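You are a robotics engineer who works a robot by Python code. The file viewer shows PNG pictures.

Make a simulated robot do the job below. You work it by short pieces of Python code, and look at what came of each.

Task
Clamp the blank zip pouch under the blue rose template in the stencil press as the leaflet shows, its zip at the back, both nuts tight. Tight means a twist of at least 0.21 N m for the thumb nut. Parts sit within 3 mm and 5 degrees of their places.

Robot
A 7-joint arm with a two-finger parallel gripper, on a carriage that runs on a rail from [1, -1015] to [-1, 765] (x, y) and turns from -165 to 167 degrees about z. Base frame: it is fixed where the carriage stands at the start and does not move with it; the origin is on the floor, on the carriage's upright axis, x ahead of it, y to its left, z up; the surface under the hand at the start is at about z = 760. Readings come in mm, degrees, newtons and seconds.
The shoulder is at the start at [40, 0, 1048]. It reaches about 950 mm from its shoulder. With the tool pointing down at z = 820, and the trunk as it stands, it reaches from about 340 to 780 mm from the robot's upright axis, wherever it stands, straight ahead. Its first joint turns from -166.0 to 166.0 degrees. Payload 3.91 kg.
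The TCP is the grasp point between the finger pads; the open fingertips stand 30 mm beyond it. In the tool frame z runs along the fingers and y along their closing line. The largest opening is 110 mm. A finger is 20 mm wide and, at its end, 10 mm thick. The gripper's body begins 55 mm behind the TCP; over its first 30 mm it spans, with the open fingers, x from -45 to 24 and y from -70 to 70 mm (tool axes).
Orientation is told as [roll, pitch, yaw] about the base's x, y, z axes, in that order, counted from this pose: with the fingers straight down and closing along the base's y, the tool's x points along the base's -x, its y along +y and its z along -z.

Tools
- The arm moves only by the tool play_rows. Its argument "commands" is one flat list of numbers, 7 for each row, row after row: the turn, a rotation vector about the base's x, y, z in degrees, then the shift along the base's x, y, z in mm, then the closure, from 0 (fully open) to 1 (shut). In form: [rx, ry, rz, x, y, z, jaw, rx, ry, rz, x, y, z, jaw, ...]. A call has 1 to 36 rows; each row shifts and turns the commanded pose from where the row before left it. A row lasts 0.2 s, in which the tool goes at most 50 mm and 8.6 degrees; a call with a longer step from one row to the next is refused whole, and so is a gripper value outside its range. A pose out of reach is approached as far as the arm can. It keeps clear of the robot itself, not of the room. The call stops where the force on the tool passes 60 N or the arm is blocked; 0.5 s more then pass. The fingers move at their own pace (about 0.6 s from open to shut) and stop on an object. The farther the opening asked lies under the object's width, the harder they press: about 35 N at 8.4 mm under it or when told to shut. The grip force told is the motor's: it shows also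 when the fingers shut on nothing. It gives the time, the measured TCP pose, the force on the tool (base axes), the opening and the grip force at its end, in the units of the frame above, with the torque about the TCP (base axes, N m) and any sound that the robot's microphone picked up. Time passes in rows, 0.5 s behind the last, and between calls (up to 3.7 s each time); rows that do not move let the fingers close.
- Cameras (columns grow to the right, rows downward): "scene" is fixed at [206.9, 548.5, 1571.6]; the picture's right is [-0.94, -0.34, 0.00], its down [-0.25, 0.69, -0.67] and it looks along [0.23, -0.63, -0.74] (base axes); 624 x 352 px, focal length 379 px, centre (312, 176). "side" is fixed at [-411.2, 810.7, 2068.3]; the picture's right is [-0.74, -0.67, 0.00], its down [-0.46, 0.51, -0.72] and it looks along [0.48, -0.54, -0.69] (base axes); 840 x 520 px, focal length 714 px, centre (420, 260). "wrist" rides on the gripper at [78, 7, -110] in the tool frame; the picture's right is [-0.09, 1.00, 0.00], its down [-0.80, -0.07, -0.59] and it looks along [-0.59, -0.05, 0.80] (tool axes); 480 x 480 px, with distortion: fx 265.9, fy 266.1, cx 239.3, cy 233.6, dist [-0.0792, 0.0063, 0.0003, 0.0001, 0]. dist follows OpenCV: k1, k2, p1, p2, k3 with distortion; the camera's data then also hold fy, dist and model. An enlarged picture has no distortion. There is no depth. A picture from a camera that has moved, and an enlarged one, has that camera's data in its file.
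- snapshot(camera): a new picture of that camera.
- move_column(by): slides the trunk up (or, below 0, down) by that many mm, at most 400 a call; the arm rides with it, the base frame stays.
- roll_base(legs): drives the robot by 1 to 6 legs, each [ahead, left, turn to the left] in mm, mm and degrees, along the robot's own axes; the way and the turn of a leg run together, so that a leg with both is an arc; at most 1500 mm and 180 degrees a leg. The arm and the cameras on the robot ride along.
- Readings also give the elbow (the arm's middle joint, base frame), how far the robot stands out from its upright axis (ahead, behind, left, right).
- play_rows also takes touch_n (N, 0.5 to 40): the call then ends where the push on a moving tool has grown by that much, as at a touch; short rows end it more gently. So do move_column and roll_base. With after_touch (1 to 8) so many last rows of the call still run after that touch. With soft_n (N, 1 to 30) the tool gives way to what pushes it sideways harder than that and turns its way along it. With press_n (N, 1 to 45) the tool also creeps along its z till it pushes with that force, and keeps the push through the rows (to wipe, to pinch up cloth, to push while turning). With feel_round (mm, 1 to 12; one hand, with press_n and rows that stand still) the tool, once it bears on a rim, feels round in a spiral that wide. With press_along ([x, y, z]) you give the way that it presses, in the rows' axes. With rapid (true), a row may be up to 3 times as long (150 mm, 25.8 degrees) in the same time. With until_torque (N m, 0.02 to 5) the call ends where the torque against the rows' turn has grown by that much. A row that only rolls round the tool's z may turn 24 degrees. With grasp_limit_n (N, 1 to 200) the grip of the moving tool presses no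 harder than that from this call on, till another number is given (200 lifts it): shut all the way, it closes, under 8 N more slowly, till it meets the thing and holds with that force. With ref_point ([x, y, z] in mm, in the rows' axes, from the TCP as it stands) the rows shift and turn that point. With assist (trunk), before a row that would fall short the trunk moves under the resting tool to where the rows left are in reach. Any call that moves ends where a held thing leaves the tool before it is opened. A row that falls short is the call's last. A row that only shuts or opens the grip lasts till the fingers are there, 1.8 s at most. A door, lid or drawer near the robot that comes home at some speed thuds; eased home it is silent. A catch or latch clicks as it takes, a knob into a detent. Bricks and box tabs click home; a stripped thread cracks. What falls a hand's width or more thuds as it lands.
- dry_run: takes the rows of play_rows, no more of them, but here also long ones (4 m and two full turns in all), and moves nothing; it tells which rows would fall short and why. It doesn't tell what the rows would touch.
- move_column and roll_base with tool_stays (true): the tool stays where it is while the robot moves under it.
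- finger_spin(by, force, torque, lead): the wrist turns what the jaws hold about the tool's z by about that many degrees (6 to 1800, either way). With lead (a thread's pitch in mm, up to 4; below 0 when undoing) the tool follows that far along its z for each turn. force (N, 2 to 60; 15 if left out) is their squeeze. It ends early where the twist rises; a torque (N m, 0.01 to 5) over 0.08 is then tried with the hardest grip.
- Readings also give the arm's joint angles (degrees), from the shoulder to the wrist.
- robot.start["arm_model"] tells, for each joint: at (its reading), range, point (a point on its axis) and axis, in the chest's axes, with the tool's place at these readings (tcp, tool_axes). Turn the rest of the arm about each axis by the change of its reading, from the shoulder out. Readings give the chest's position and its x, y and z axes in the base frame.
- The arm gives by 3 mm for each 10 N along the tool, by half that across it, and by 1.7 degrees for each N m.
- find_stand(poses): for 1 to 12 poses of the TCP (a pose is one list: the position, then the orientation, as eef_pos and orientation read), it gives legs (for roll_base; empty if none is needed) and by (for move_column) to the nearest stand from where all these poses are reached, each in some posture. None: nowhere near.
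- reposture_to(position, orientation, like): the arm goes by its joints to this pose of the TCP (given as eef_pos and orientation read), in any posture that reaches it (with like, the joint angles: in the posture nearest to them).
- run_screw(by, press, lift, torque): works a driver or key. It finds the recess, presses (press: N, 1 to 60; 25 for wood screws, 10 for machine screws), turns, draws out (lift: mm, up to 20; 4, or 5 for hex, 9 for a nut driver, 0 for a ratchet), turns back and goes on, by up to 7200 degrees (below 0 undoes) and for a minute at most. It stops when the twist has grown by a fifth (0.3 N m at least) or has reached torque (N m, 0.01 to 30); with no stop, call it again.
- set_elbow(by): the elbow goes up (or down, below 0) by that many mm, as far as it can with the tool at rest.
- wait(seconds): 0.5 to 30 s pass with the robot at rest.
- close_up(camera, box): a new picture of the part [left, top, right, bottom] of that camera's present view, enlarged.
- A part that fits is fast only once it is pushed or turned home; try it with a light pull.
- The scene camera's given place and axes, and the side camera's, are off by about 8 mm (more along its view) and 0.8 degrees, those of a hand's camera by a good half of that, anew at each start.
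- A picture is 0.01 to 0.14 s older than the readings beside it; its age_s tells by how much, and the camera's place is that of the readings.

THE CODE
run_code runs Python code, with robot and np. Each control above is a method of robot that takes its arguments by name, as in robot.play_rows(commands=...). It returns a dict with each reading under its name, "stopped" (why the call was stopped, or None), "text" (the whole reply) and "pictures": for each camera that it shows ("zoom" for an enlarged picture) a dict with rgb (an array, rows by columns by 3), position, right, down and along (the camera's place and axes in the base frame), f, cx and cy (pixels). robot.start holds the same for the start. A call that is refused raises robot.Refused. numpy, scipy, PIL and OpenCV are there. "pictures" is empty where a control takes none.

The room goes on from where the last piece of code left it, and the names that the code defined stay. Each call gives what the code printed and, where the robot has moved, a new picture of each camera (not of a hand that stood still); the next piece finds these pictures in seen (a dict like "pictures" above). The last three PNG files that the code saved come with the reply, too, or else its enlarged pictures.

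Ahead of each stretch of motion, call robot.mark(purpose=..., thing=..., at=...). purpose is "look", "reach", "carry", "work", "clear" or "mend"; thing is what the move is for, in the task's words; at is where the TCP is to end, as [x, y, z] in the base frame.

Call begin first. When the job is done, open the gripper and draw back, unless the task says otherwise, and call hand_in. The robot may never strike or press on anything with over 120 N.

Request:
begin()

```text
The code runs in /workdir/runs/start0.
clock: 0.0
eef_pos: [299.1, -370.6, 1110.7]
orientation: [0.0, 0.0, -0.1]
ft_force: [-0.2, 0.1, -0.1]
moment: [0.01, -0.01, -0.01]
finger_gap: 109.9
finger_force: 0.0
joint angles: [52.6, 10.0, -2.6, 102.1, 0.5, 67.9, -55.3]
elbow: [100.5, -82.7, 1415.2]
trunk travel left (down, up): [-493.0, 97.0]
robot x, y, heading: [2.5, -0.5, -0.1]
stands out: [354.0, 209.0, 975.0, 1226.0]
chest position: [0.4, -1.0, 1047.8]
chest axes: [[1.0, 0.0, 0.0], [0.0, 1.0, 0.0], [0.0, 0.0, 1.0]]
at 0 s; pictures: scene, wrist, side
```

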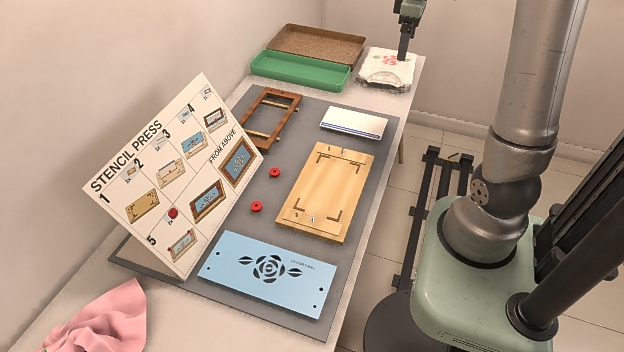

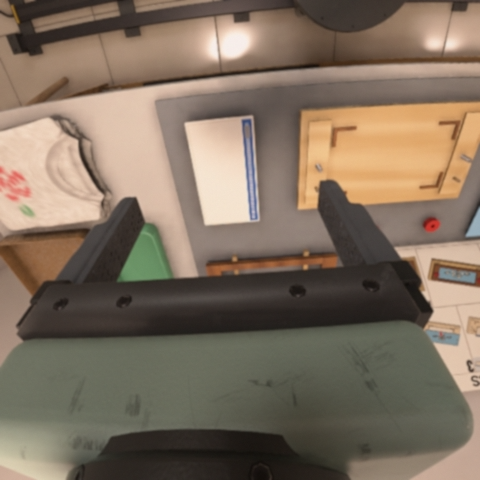

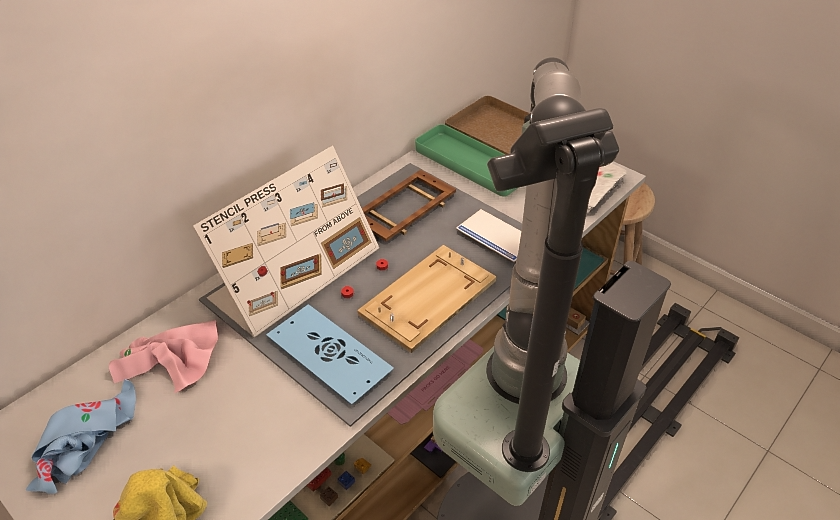

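```python
print(robot.start.keys())
print(robot.start['arm_model'])
for k,p in robot.start['pictures'].items():
    print(k,{a:(b if a!='rgb' else b.shape) for a,b in p.items()})
from PIL import Image
def cu(cam,box,name=None):
    r=robot.close_up(camera=cam,box=box)
    p=r['pictures']['zoom']
    if name: Image.fromarray(p['rgb']).save(name)
    return p
z1=cu('scene',[80,130,200,250],'a.png')
z2=cu('scene',[160,65,270,175],'b.png')
z3=cu('scene',[140,130,270,285],'c.png')
print({a:(b if a!='rgb' else b.shape) for a,b in z1.items()})
```

```text
dict_keys(['stopped', 'text', 'clock', 'eef_pos', 'orientation', 'ft_force', 'moment', 'finger_gap', 'finger_force', 'joint angles', 'elbow', 'trunk travel left (down, up)', 'robot x, y, heading', 'stands out', 'chest position', 'chest axes', 'pictures', 'arm_model'])
{'at': [52.58, 10.03, -2.58, 102.11, 0.49, 67.86, -55.3], 'range': [[-164.0, 164.0], [-84.0, 118.0], [-147.0, 147.0], [2.0, 147.0], [-164.0, 164.0], [-115.0, 115.0], [-172.0, 172.0]], 'point': [[40.0, 0.0, -160.0], [40.0, 0.0, 0.0], [52.1, -15.8, 112.3], [101.5, -83.2, 367.6], [170.6, -182.4, 359.2], [299.7, -368.9, 267.0], [299.7, -368.9, 197.0]], 'axis': [[0.0, 0.0, -1.0], [0.7942, 0.6076, 0.0], [0.1059, -0.1384, 0.9847], [0.8204, 0.5718, -0.0078], [0.5273, -0.7616, -0.3768], [0.8222, 0.5692, 0.0001], [0.0001, 0.0, -1.0]], 'slides': [False, False, False, False, False, False, False], 'tcp': [299.7, -368.9, 62.0], 'tool_axes': [[-1.0, 0.0001, -0.0001], [0.0001, 1.0, 0.0], [0.0001, 0.0, -1.0]]}
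scene {'position': array([ 206.9,  548.5, 1571.6]), 'right': array([-0.9388, -0.3444,  0.    ]), 'down': array([-0.2548,  0.6946, -0.6728]), 'along': array([ 0.2317, -0.6316, -0.7398]), 'f': 379.4, 'cx': 312.0, 'cy': 176.0, 'age_s': 0.026, 'rgb': (352, 624, 3)}
wrist {'position': array([ 221.6, -362.3, 1220.4]), 'right': array([0.0873, 0.9962, 0.001 ]), 'down': array([ 0.8012, -0.0708,  0.5942]), 'along': array([ 0.5919, -0.0511, -0.8044]), 'f': 265.9, 'cx': 239.3, 'cy': 233.6, 'fy': 266.1, 'dist': array([-0.0792,  0.0063,  0.0003,  0.0001,  0.    ]), 'model': 'radial', 'age_s': 0.038, 'rgb': (480, 480, 3)}
side {'position': array([-411.2,  810.7, 2068.3]), 'right': array([-0.7422, -0.6702,  0.    ]), 'down': array([-0.4633,  0.513 , -0.7227]), 'along': array([ 0.4843, -0.5363, -0.6912]), 'f': 714.3, 'cx': 420.0, 'cy': 260.0, 'age_s': 0.033, 'rgb': (520, 840, 3)}
{'position': array([ 206.9,  548.5, 1571.6]), 'right': array([-0.9388, -0.3444,  0.    ]), 'down': array([-0.2548,  0.6946, -0.6728]), 'along': array([ 0.2317, -0.6316, -0.7398]), 'f': 1112.8, 'cx': 816.5, 'cy': 134.9, 'age_s': 0.026, 'rgb': (352, 624, 3)}
at 0 s; pictures: a.png, b.png, c.png
```

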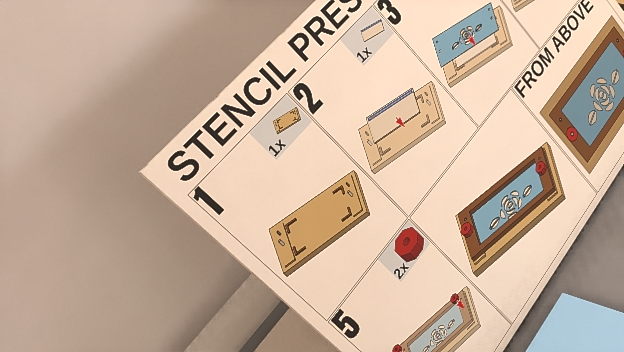

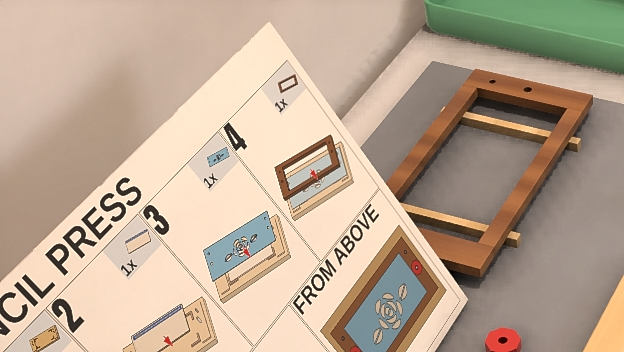

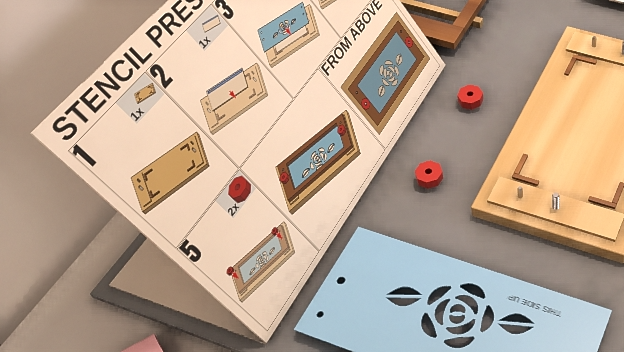

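```python
import cv2, time
def mosaic(cam, box, S=6):
    P=robot.start['pictures'][cam]
    H,W=P['rgb'].shape[:2]
    w,h=W/S,H/S
    x0,y0,x1,y1=box
    F=P['f']*S
    out=np.zeros((int((y1-y0)*S),int((x1-x0)*S),3),np.float32); wt=np.zeros(out.shape[:2],np.float32)
    CX=(P['cx']-x0)*S; CY=(P['cy']-y0)*S
    nx=int(np.ceil((x1-x0-w)/(w-4)))+1; ny=int(np.ceil((y1-y0-h)/(h-4)))+1
    for yy in np.linspace(y0,y1-h,max(ny,1)):
        for xx in np.linspace(x0,x1-w,max(nx,1)):
            p=cu(cam,[float(xx),float(yy),float(xx+w),float(yy+h)])
            s=F/p['f']
            M=np.array([[s,0,CX-s*p['cx']],[0,s,CY-s*p['cy']]])
            im=cv2.warpAffine(p['rgb'].astype(np.float32),M,(out.shape[1],out.shape[0]),flags=cv2.INTER_LINEAR)
            m=cv2.warpAffine(np.ones(p['rgb'].shape[:2],np.float32),M,(out.shape[1],out.shape[0]),flags=cv2.INTER_LINEAR)
            out+=im; wt+=m
    out=(out/np.maximum(wt,1e-3)[...,None]).clip(0,255).astype(np.uint8)
    d=dict(P); d.update(rgb=out,f=F,cx=CX,cy=CY)
    return d
t=time.time()
p=cu('scene',[100,100,204,158.67]); print({a:(b if a!='rgb' else b.shape) for a,b in p.items()}, time.time()-t)
MS=mosaic('scene',[70,50,410,345])
print(time.time()-t)
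Image.fromarray(MS['rgb']).save('ms.png')
```

```text
{'position': array([ 206.9,  548.5, 1571.6]), 'right': array([-0.9388, -0.3444,  0.    ]), 'down': array([-0.2548,  0.6946, -0.6728]), 'along': array([ 0.2317, -0.6316, -0.7398]), 'f': 2274.9, 'cx': 1271.5, 'cy': 455.7, 'age_s': 0.026, 'rgb': (352, 624, 3)} 0.39370203018188477
9.665930986404419
at 0 s; pictures: none, as the robot has not moved
```

View /workdir/runs/start0/ms.png

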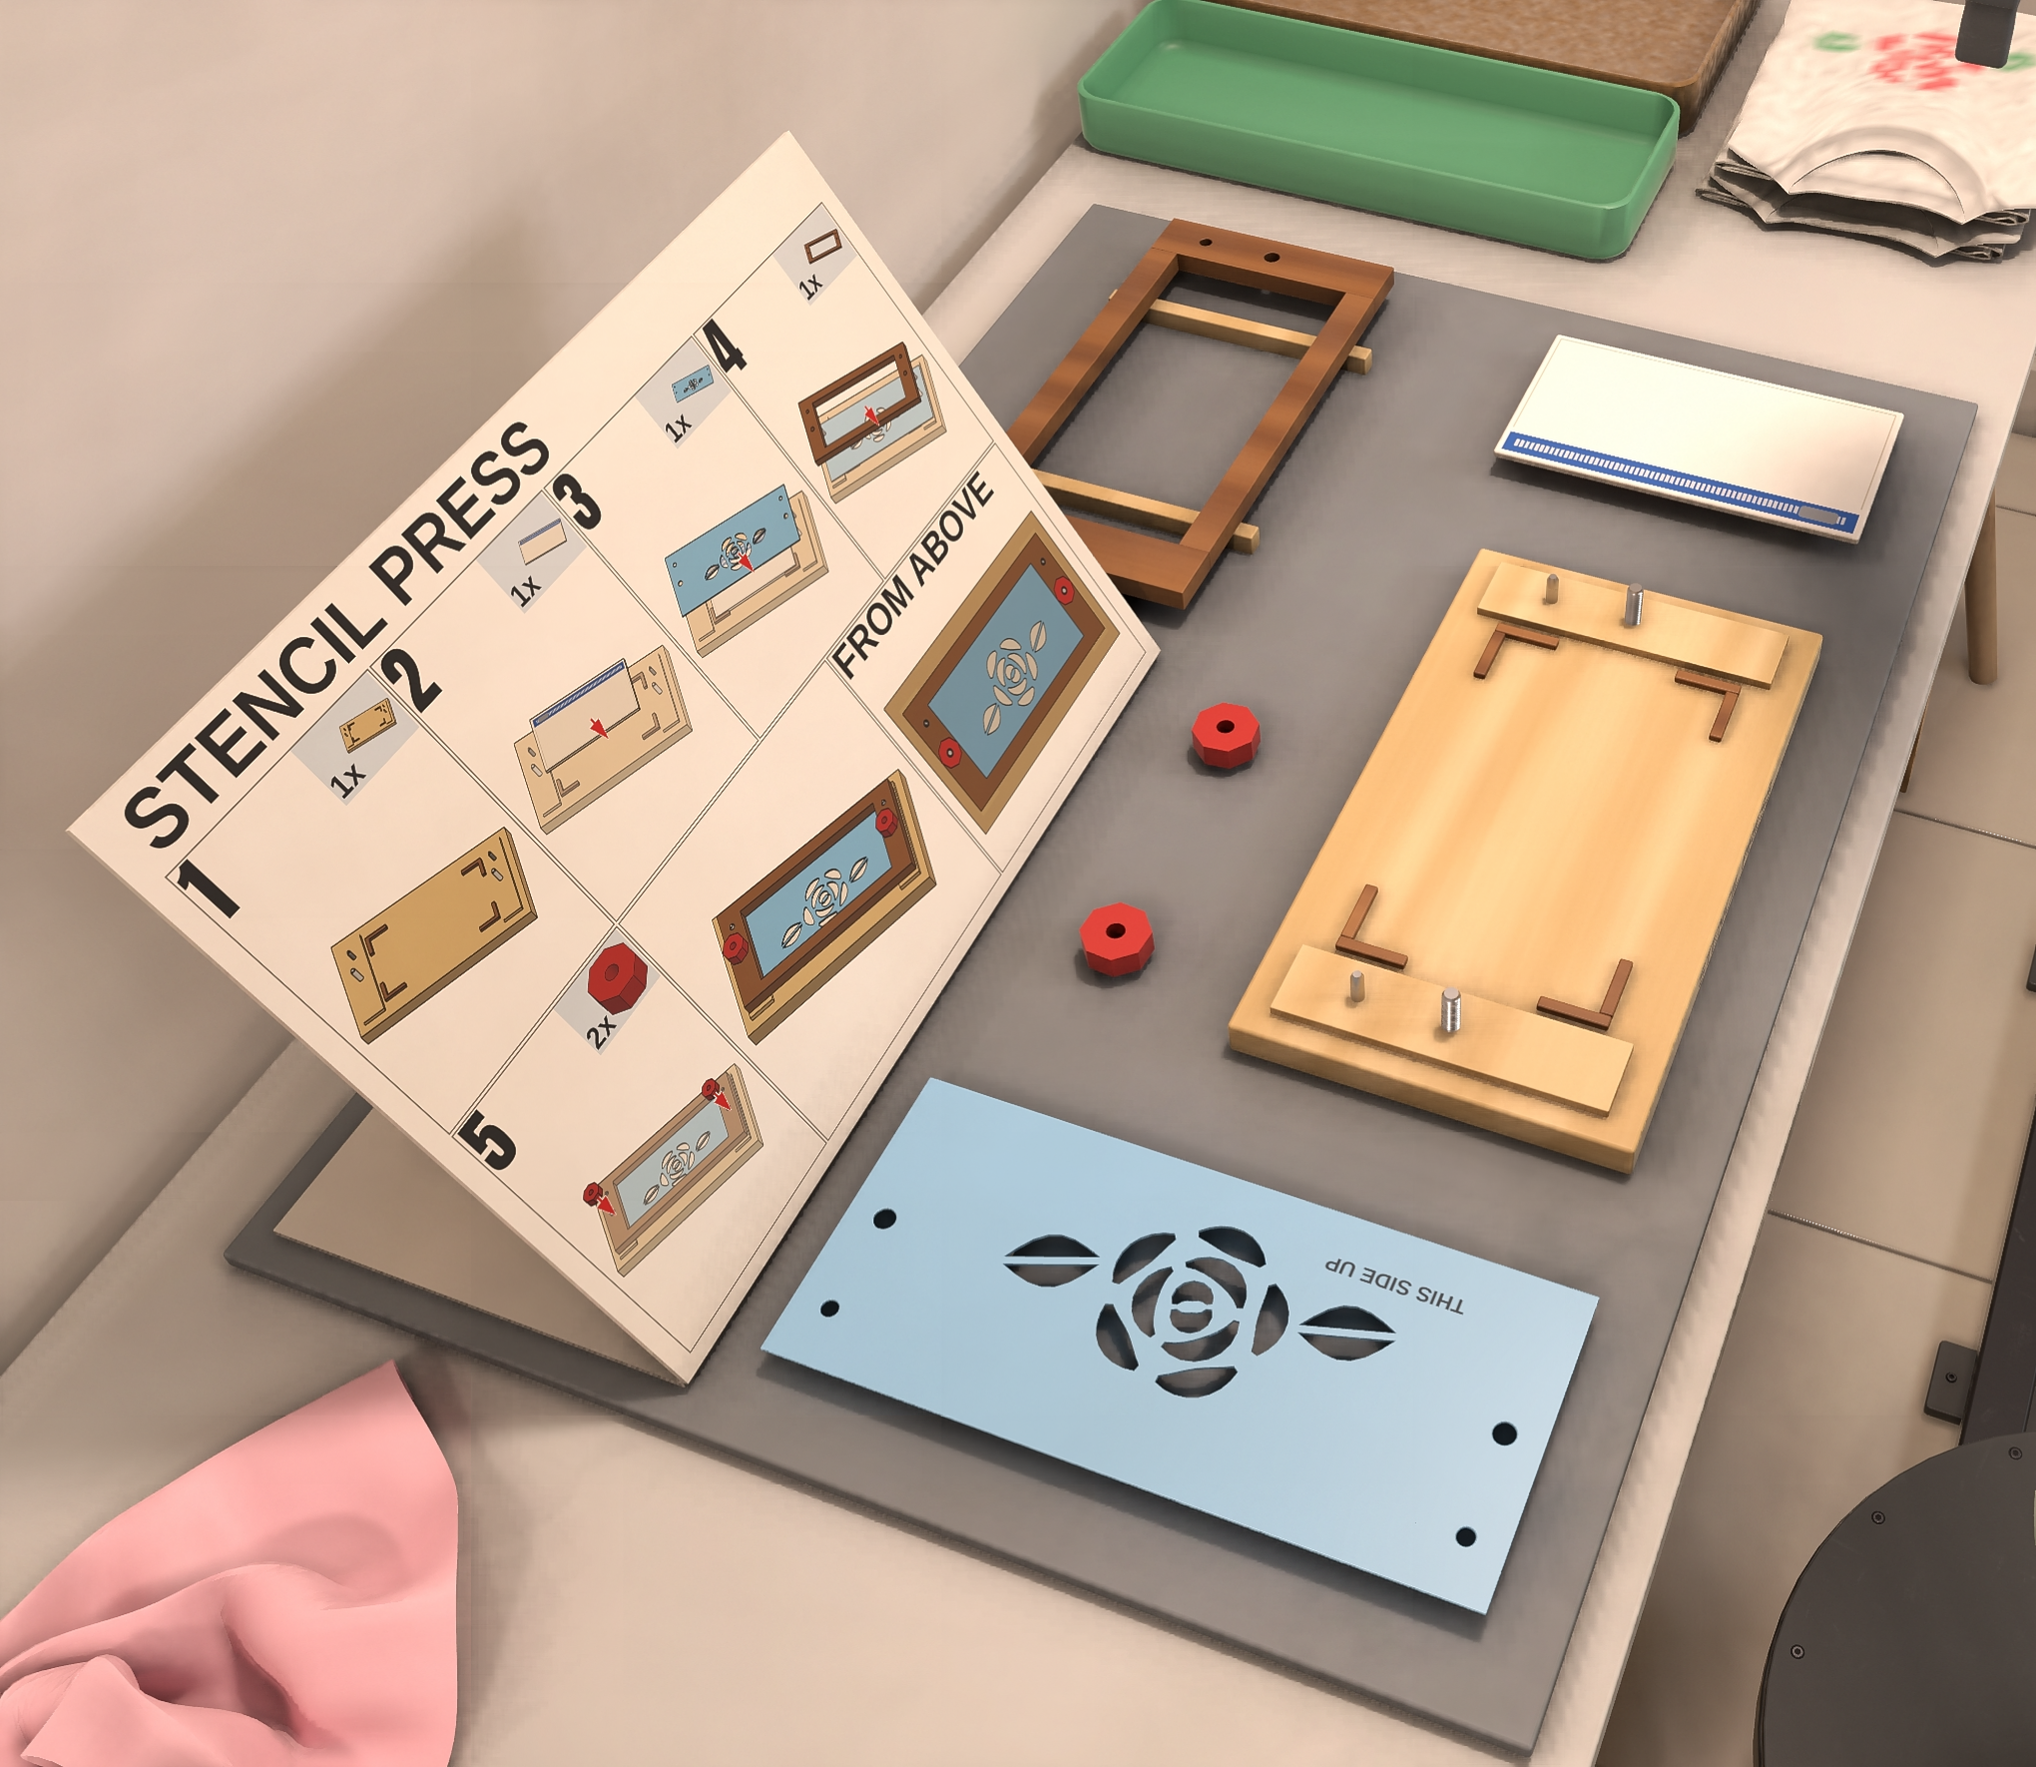

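```python
MD=mosaic('side',[190,135,540,430])
Image.fromarray(MD['rgb']).save('md.png')
p=cu('wrist',[160,90,320,250],'a.png'); print({a:(b if a!='rgb' else b.shape) for a,b in p.items()})
W0a=p
p=cu('wrist',[290,60,480,250],'b.png'); print({a:(b if a!='rgb' else b.shape) for a,b in p.items()})
W0b=p
```

```text
{'position': array([ 221.6, -362.3, 1220.4]), 'right': array([0.0873, 0.9962, 0.001 ]), 'down': array([ 0.8012, -0.0708,  0.5942]), 'along': array([ 0.5919, -0.0511, -0.8044]), 'f': 772.6, 'cx': 237.9, 'cy': 431.2, 'age_s': 0.038, 'rgb': (480, 480, 3)}
{'position': array([ 221.6, -362.3, 1220.4]), 'right': array([0.0873, 0.9962, 0.001 ]), 'down': array([ 0.8012, -0.0708,  0.5942]), 'along': array([ 0.5919, -0.0511, -0.8044]), 'f': 582.1, 'cx': -111.4, 'cy': 434.0, 'age_s': 0.038, 'rgb': (480, 480, 3)}
at 0 s; pictures: a.png, b.png
```

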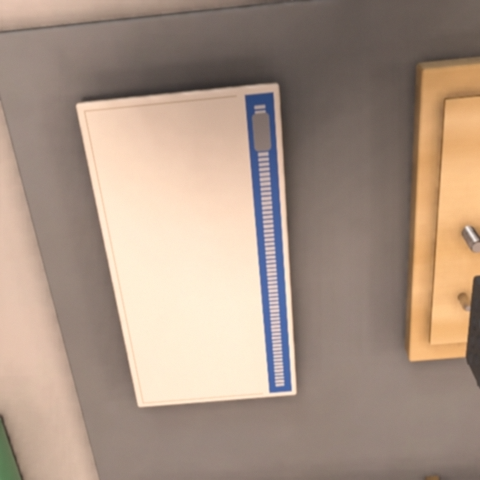

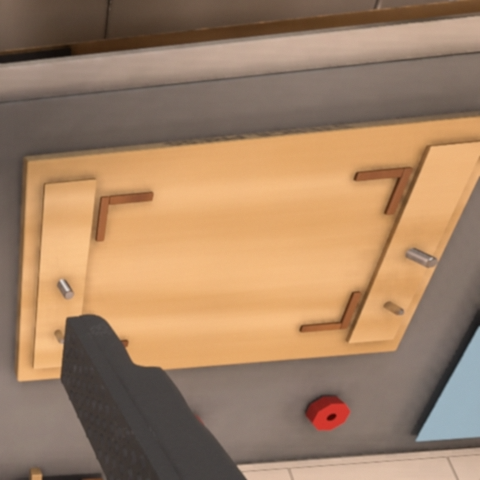

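View /workdir/runs/start0/md.png

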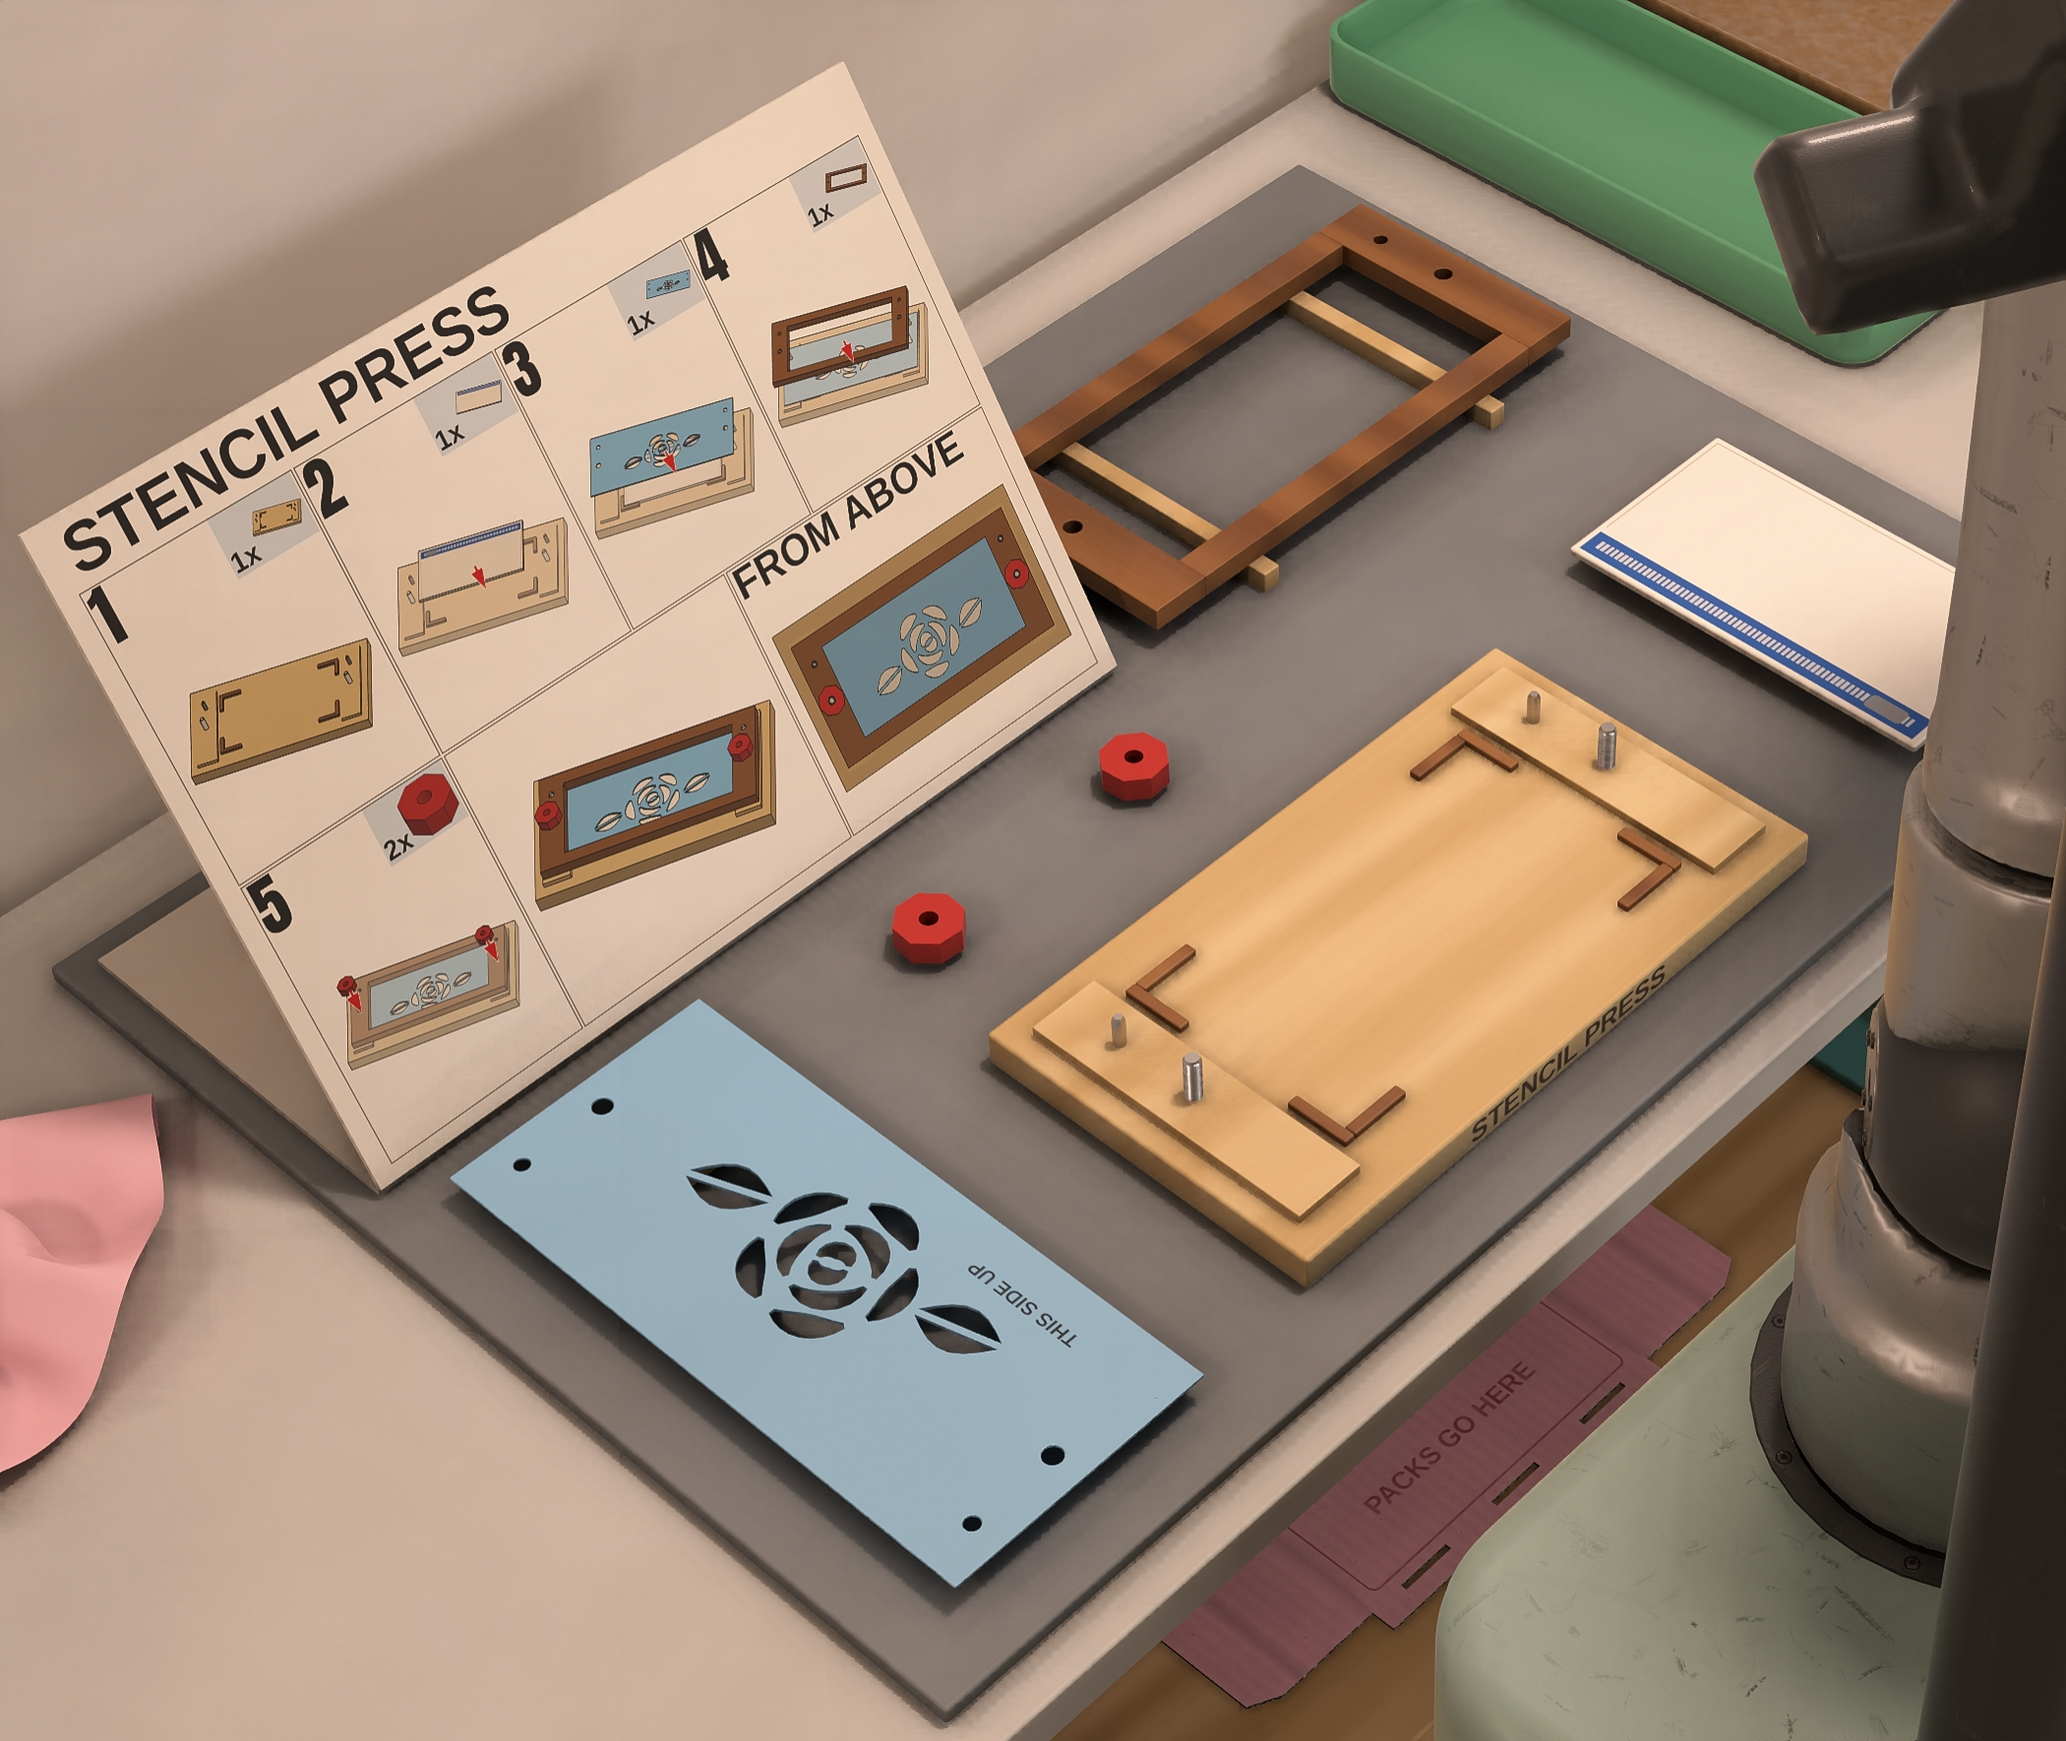

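```python
from scipy.spatial.transform import Rotation as Rot
from scipy.optimize import least_squares
np.set_printoptions(precision=2,suppress=True,linewidth=150)
k=2100/2093
oS=dict(tA=(933,1079),tB=(1602,1300),tC=(1490,1616),tD=(763,1351),thBf=(886,1220),thSf=(831,1310),thBn=(1507,1436),thSn=(1468,1539),
 b1=(1484,550),b2=(1826,636),b3=(1636,1154),b4=(1231,1026),sR=(1638,590),sL=(1454,994),pR=(1555,578),pL=(1359,975),nR=(1227,728),nL=(1117,932),
 f1=(1177,219),f2=(1396,268),f3=(1186,596),fhS=(1208,242),fhB=(1274,258),q1=(1562,336),q2=(1907,414),q3=(1861,541),q4=(1497,452),
 l1=(790,131),l2=(67,831),l3=(690,1386),l4=(1163,652),m1=(1096,205),m2=(1981,404),m3=(1534,1752),m4=(225,1256))
oD=dict(tA=(708,1012),tB=(1219,1393),tC=(968,1609),tD=(456,1194),thBf=(610,1121),thSf=(528,1180),thBn=(1066,1474),thSn=(984,1543),
 b1=(1515,657),b2=(1831,848),b3=(1324,1279),b4=(1003,1048),sR=(1628,737),sL=(1207,1072),pR=(1553,703),pL=(1132,1031),nR=(1148,766),nL=(940,930),
 f1=(1379,207),f2=(1591,324),f3=(1172,619),fhS=(1398,243),fhB=(1462,277),fhB2=(1086,533),q1=(1740,444),q3=(1942,757),q4=(1592,556),
 l1=(855,62),l2=(19,542),l3=(386,1206),l4=(1131,675),m1=(1316,167),m3=(960,1735),m4=(53,984))
oD={a:(b[0]*k,b[1]*k) for a,b in oD.items()}
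def Rm(c):
    M=np.array([c['right'],c['down'],c['along']],float).T
    u,s,vt=np.linalg.svd(M); return u@vt
def ray(c,uv):
    d=Rm(c)@np.array([(uv[0]-c['cx'])/c['f'],(uv[1]-c['cy'])/c['f'],1]); return np.array(c['position'],float),d/np.linalg.norm(d)
def proj(c,X):
    q=(np.asarray(X,float)-c['position'])@Rm(c); return np.stack([c['cx']+c['f']*q[...,0]/q[...,2],c['cy']+c['f']*q[...,1]/q[...,2]],-1)
def onz(c,uv,z):
    o,d=ray(c,uv); return o+d*(z-o[2])/d[2]
def tri(lst):
    A=np.zeros((3,3));b=np.zeros(3)
    for c,uv in lst:
        o,d=ray(c,uv);P=np.eye(3)-np.outer(d,d);A+=P;b+=P@o
    X=np.linalg.solve(A,b)
    return X,[np.linalg.norm(np.cross(X-ray(c,uv)[0],ray(c,uv)[1])) for c,uv in lst]
for a in oS:
    if a in oD:
        X,e=tri([(MS,oS[a]),(MD,oD[a])]); print(a,X,np.round(e,1))
src=np.float32([oD['l2'],oD['l1'],oD['l4'],oD['l3']]);dst=np.float32([[0,0],[1600,0],[1600,1130],[0,1130]])
Image.fromarray(cv2.warpPerspective(MD['rgb'],cv2.getPerspectiveTransform(src,dst),(1600,1130),flags=cv2.INTER_CUBIC)).save('leaf.png')
```

```text
tA [608.77  99.86 753.55] [3.1 3.1]
tB [304.08 110.03 769.91] [3.3 3.3]
tC [302.7  243.83 773.77] [3.5 3.5]
tD [603.99 238.25 761.54] [4.1 4.1]
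thBf [591.45 168.56 756.04] [3.5 3.5]
thSf [589.42 213.2  759.72] [3.8 3.8]
thBn [319.92 176.62 771.28] [3.6 3.6]
thSn [319.76 219.44 772.52] [3.7 3.7]
b1 [ 495.95 -287.73  761.64] [1.5 1.5]
b2 [ 311.24 -280.56  768.36] [1.8 1.8]
b3 [311.19  42.74 771.01] [2.9 2.9]
b4 [496.65  35.99 762.07] [2.6 2.6]
sR [ 403.13 -253.38  794.5 ] [2. 2.]
sL [402.82  10.92 796.93] [2.3 2.3]
pR [ 446.71 -255.13  786.5 ] [1.6 1.6]
pL [446.89   9.09 787.45] [2.2 2.2]
nR [ 572.36 -127.98  757.78] [1.8 1.8]
nL [567.52   4.08 758.19] [2.4 2.4]
f1 [ 770.69 -500.73  762.08] [0.7 0.7]
f2 [ 625.08 -495.18  765.98] [0.4 0.4]
f3 [ 627.31 -200.59  763.5 ] [1.6 1.6]
fhS [ 741.78 -482.99  763.87] [0.7 0.7]
fhB [ 698.9  -483.15  763.47] [0.1 0.1]
q1 [ 514.63 -474.43  761.65] [1.1 1.1]
q3 [ 311.9  -361.73  763.56] [2.3 2.3]
q4 [ 516.49 -366.69  759.42] [1.1 1.1]
l1 [ 783.2  -176.83 1012.3 ] [1.9 1.9]
l2 [898.12 198.85 909.51] [2.5 2.5]
l3 [625.89 257.95 754.24] [4.4 4.4]
l4 [ 631.11 -176.7   743.39] [1.2 1.2]
m1 [ 845.29 -533.74  733.37] [1. 1.]
m3 [274.15 277.31 759.54] [4. 4.]
m4 [850.8  265.66 730.31] [5.2 5.2]
at 0 s; pictures: leaf.png
```

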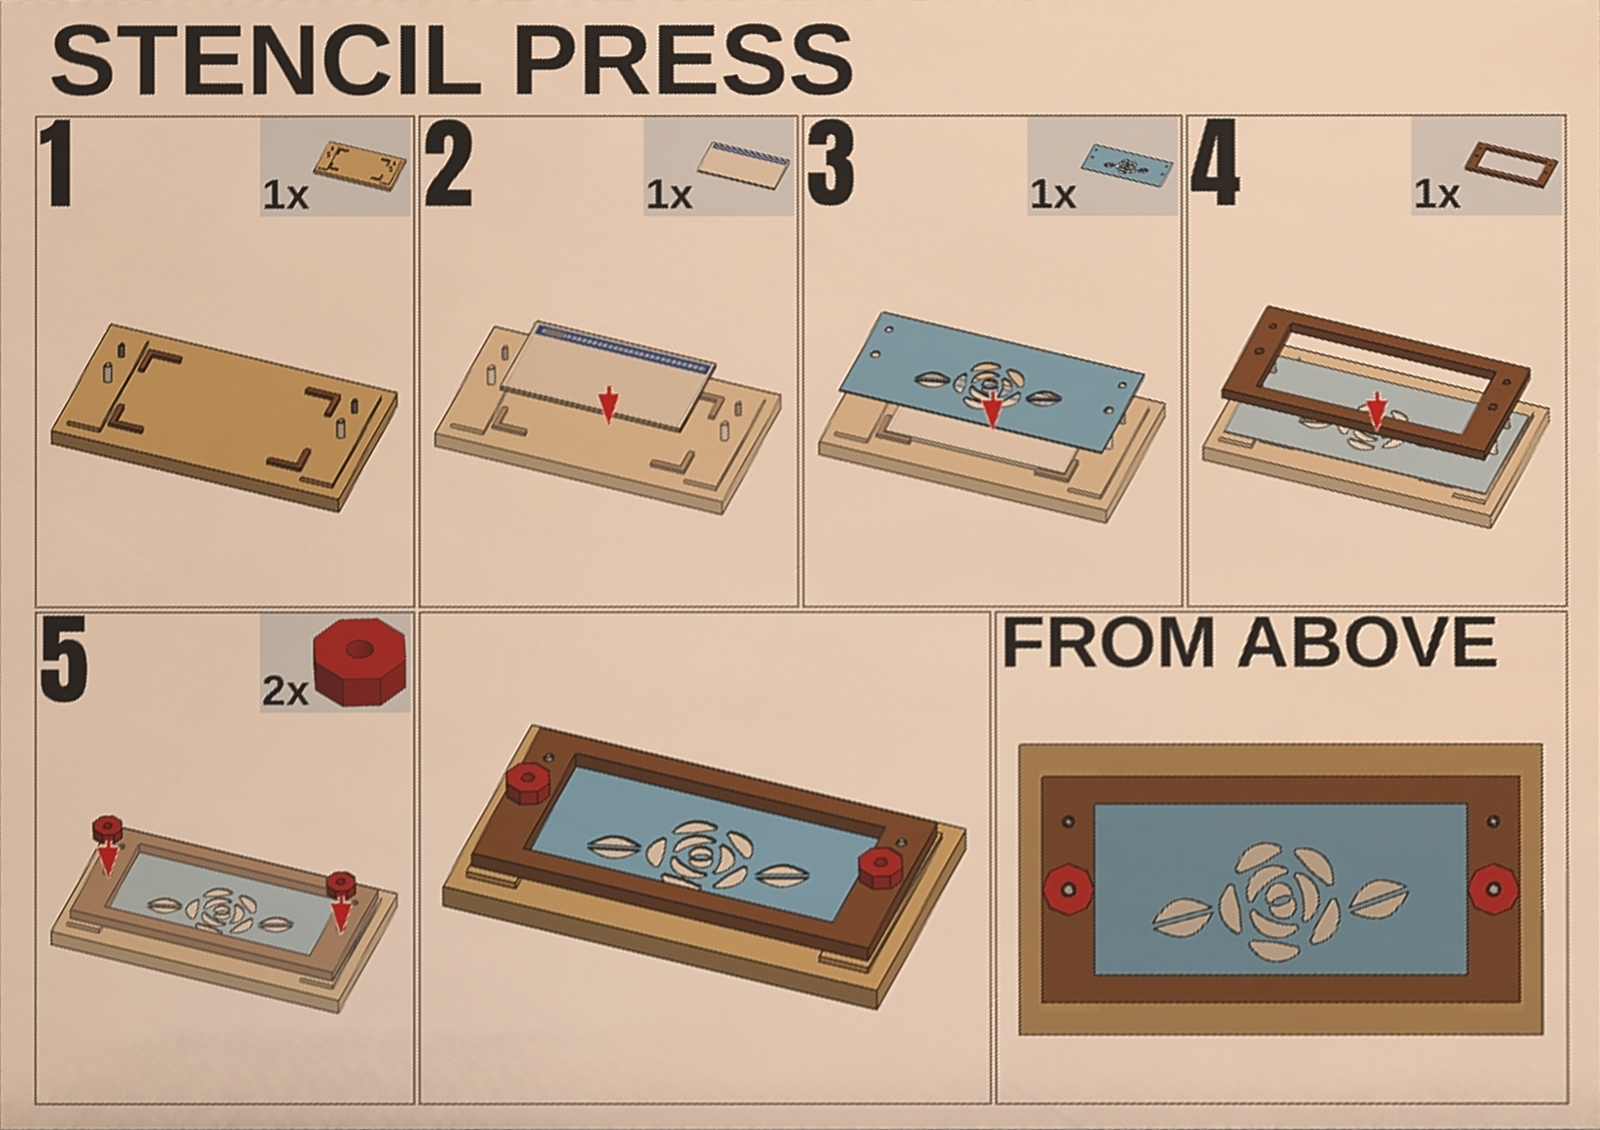

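View /workdir/runs/start0/leaf.png

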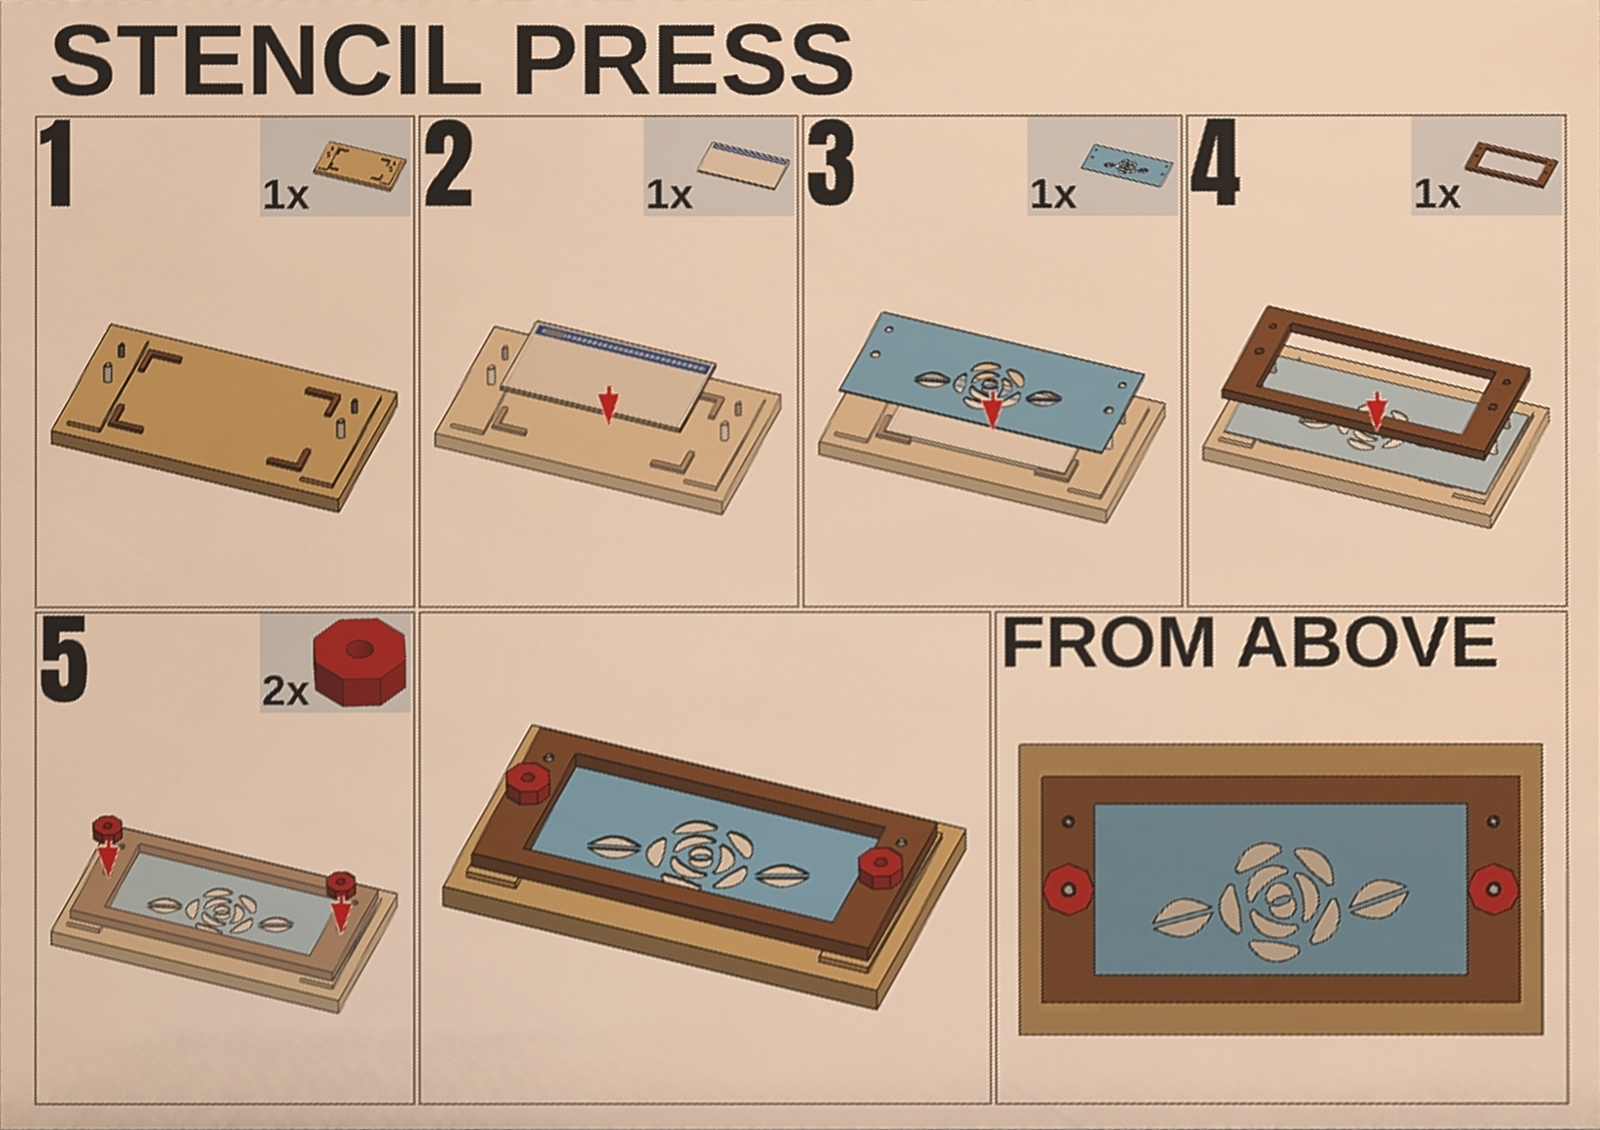

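```python
def wmosaic(box,S=5,F=None):
    x0,y0,x1,y1=box; w=480/S
    nx=max(int(np.ceil((x1-x0-w)/(w-6)))+1,1); ny=max(int(np.ceil((y1-y0-w)/(w-6)))+1,1)
    ps=[cu('wrist',[float(xx),float(yy),float(xx+w),float(yy+w)]) for yy in np.linspace(y0,y1-w,ny) for xx in np.linspace(x0,x1-w,nx)]
    F=F or 265.9*S
    lo=np.min([[(0-p['cx'])/p['f'],(0-p['cy'])/p['f']] for p in ps],0); hi=np.max([[(480-p['cx'])/p['f'],(480-p['cy'])/p['f']] for p in ps],0)
    CX,CY=-lo*F; Wd,Hh=((hi-lo)*F).astype(int)
    out=np.zeros((Hh,Wd,3),np.float32); wt=np.zeros((Hh,Wd),np.float32)
    for p in ps:
        s=F/p['f']; M=np.array([[s,0,CX-s*p['cx']],[0,s,CY-s*p['cy']]])
        out+=cv2.warpAffine(p['rgb'].astype(np.float32),M,(Wd,Hh)); wt+=cv2.warpAffine(np.ones((480,480),np.float32),M,(Wd,Hh))
    out=(out/np.maximum(wt,1e-3)[...,None]).clip(0,255).astype(np.uint8)
    d=dict(ps[0]); d.update(rgb=out,f=F,cx=CX,cy=CY); return d
W0=wmosaic([100,70,480,300],S=5,F=1150)
W0['tcp']=np.array(robot.start['eef_pos']);W0['ori']=np.array(robot.start['orientation'])
print(W0['rgb'].shape,W0['cx'],W0['cy'])
Image.fromarray(W0['rgb']).save('w0.png')
```

```text
(1131, 1802, 3) 639.9925962487661 804.3315207200451
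at 0 s; pictures: w0.png
```

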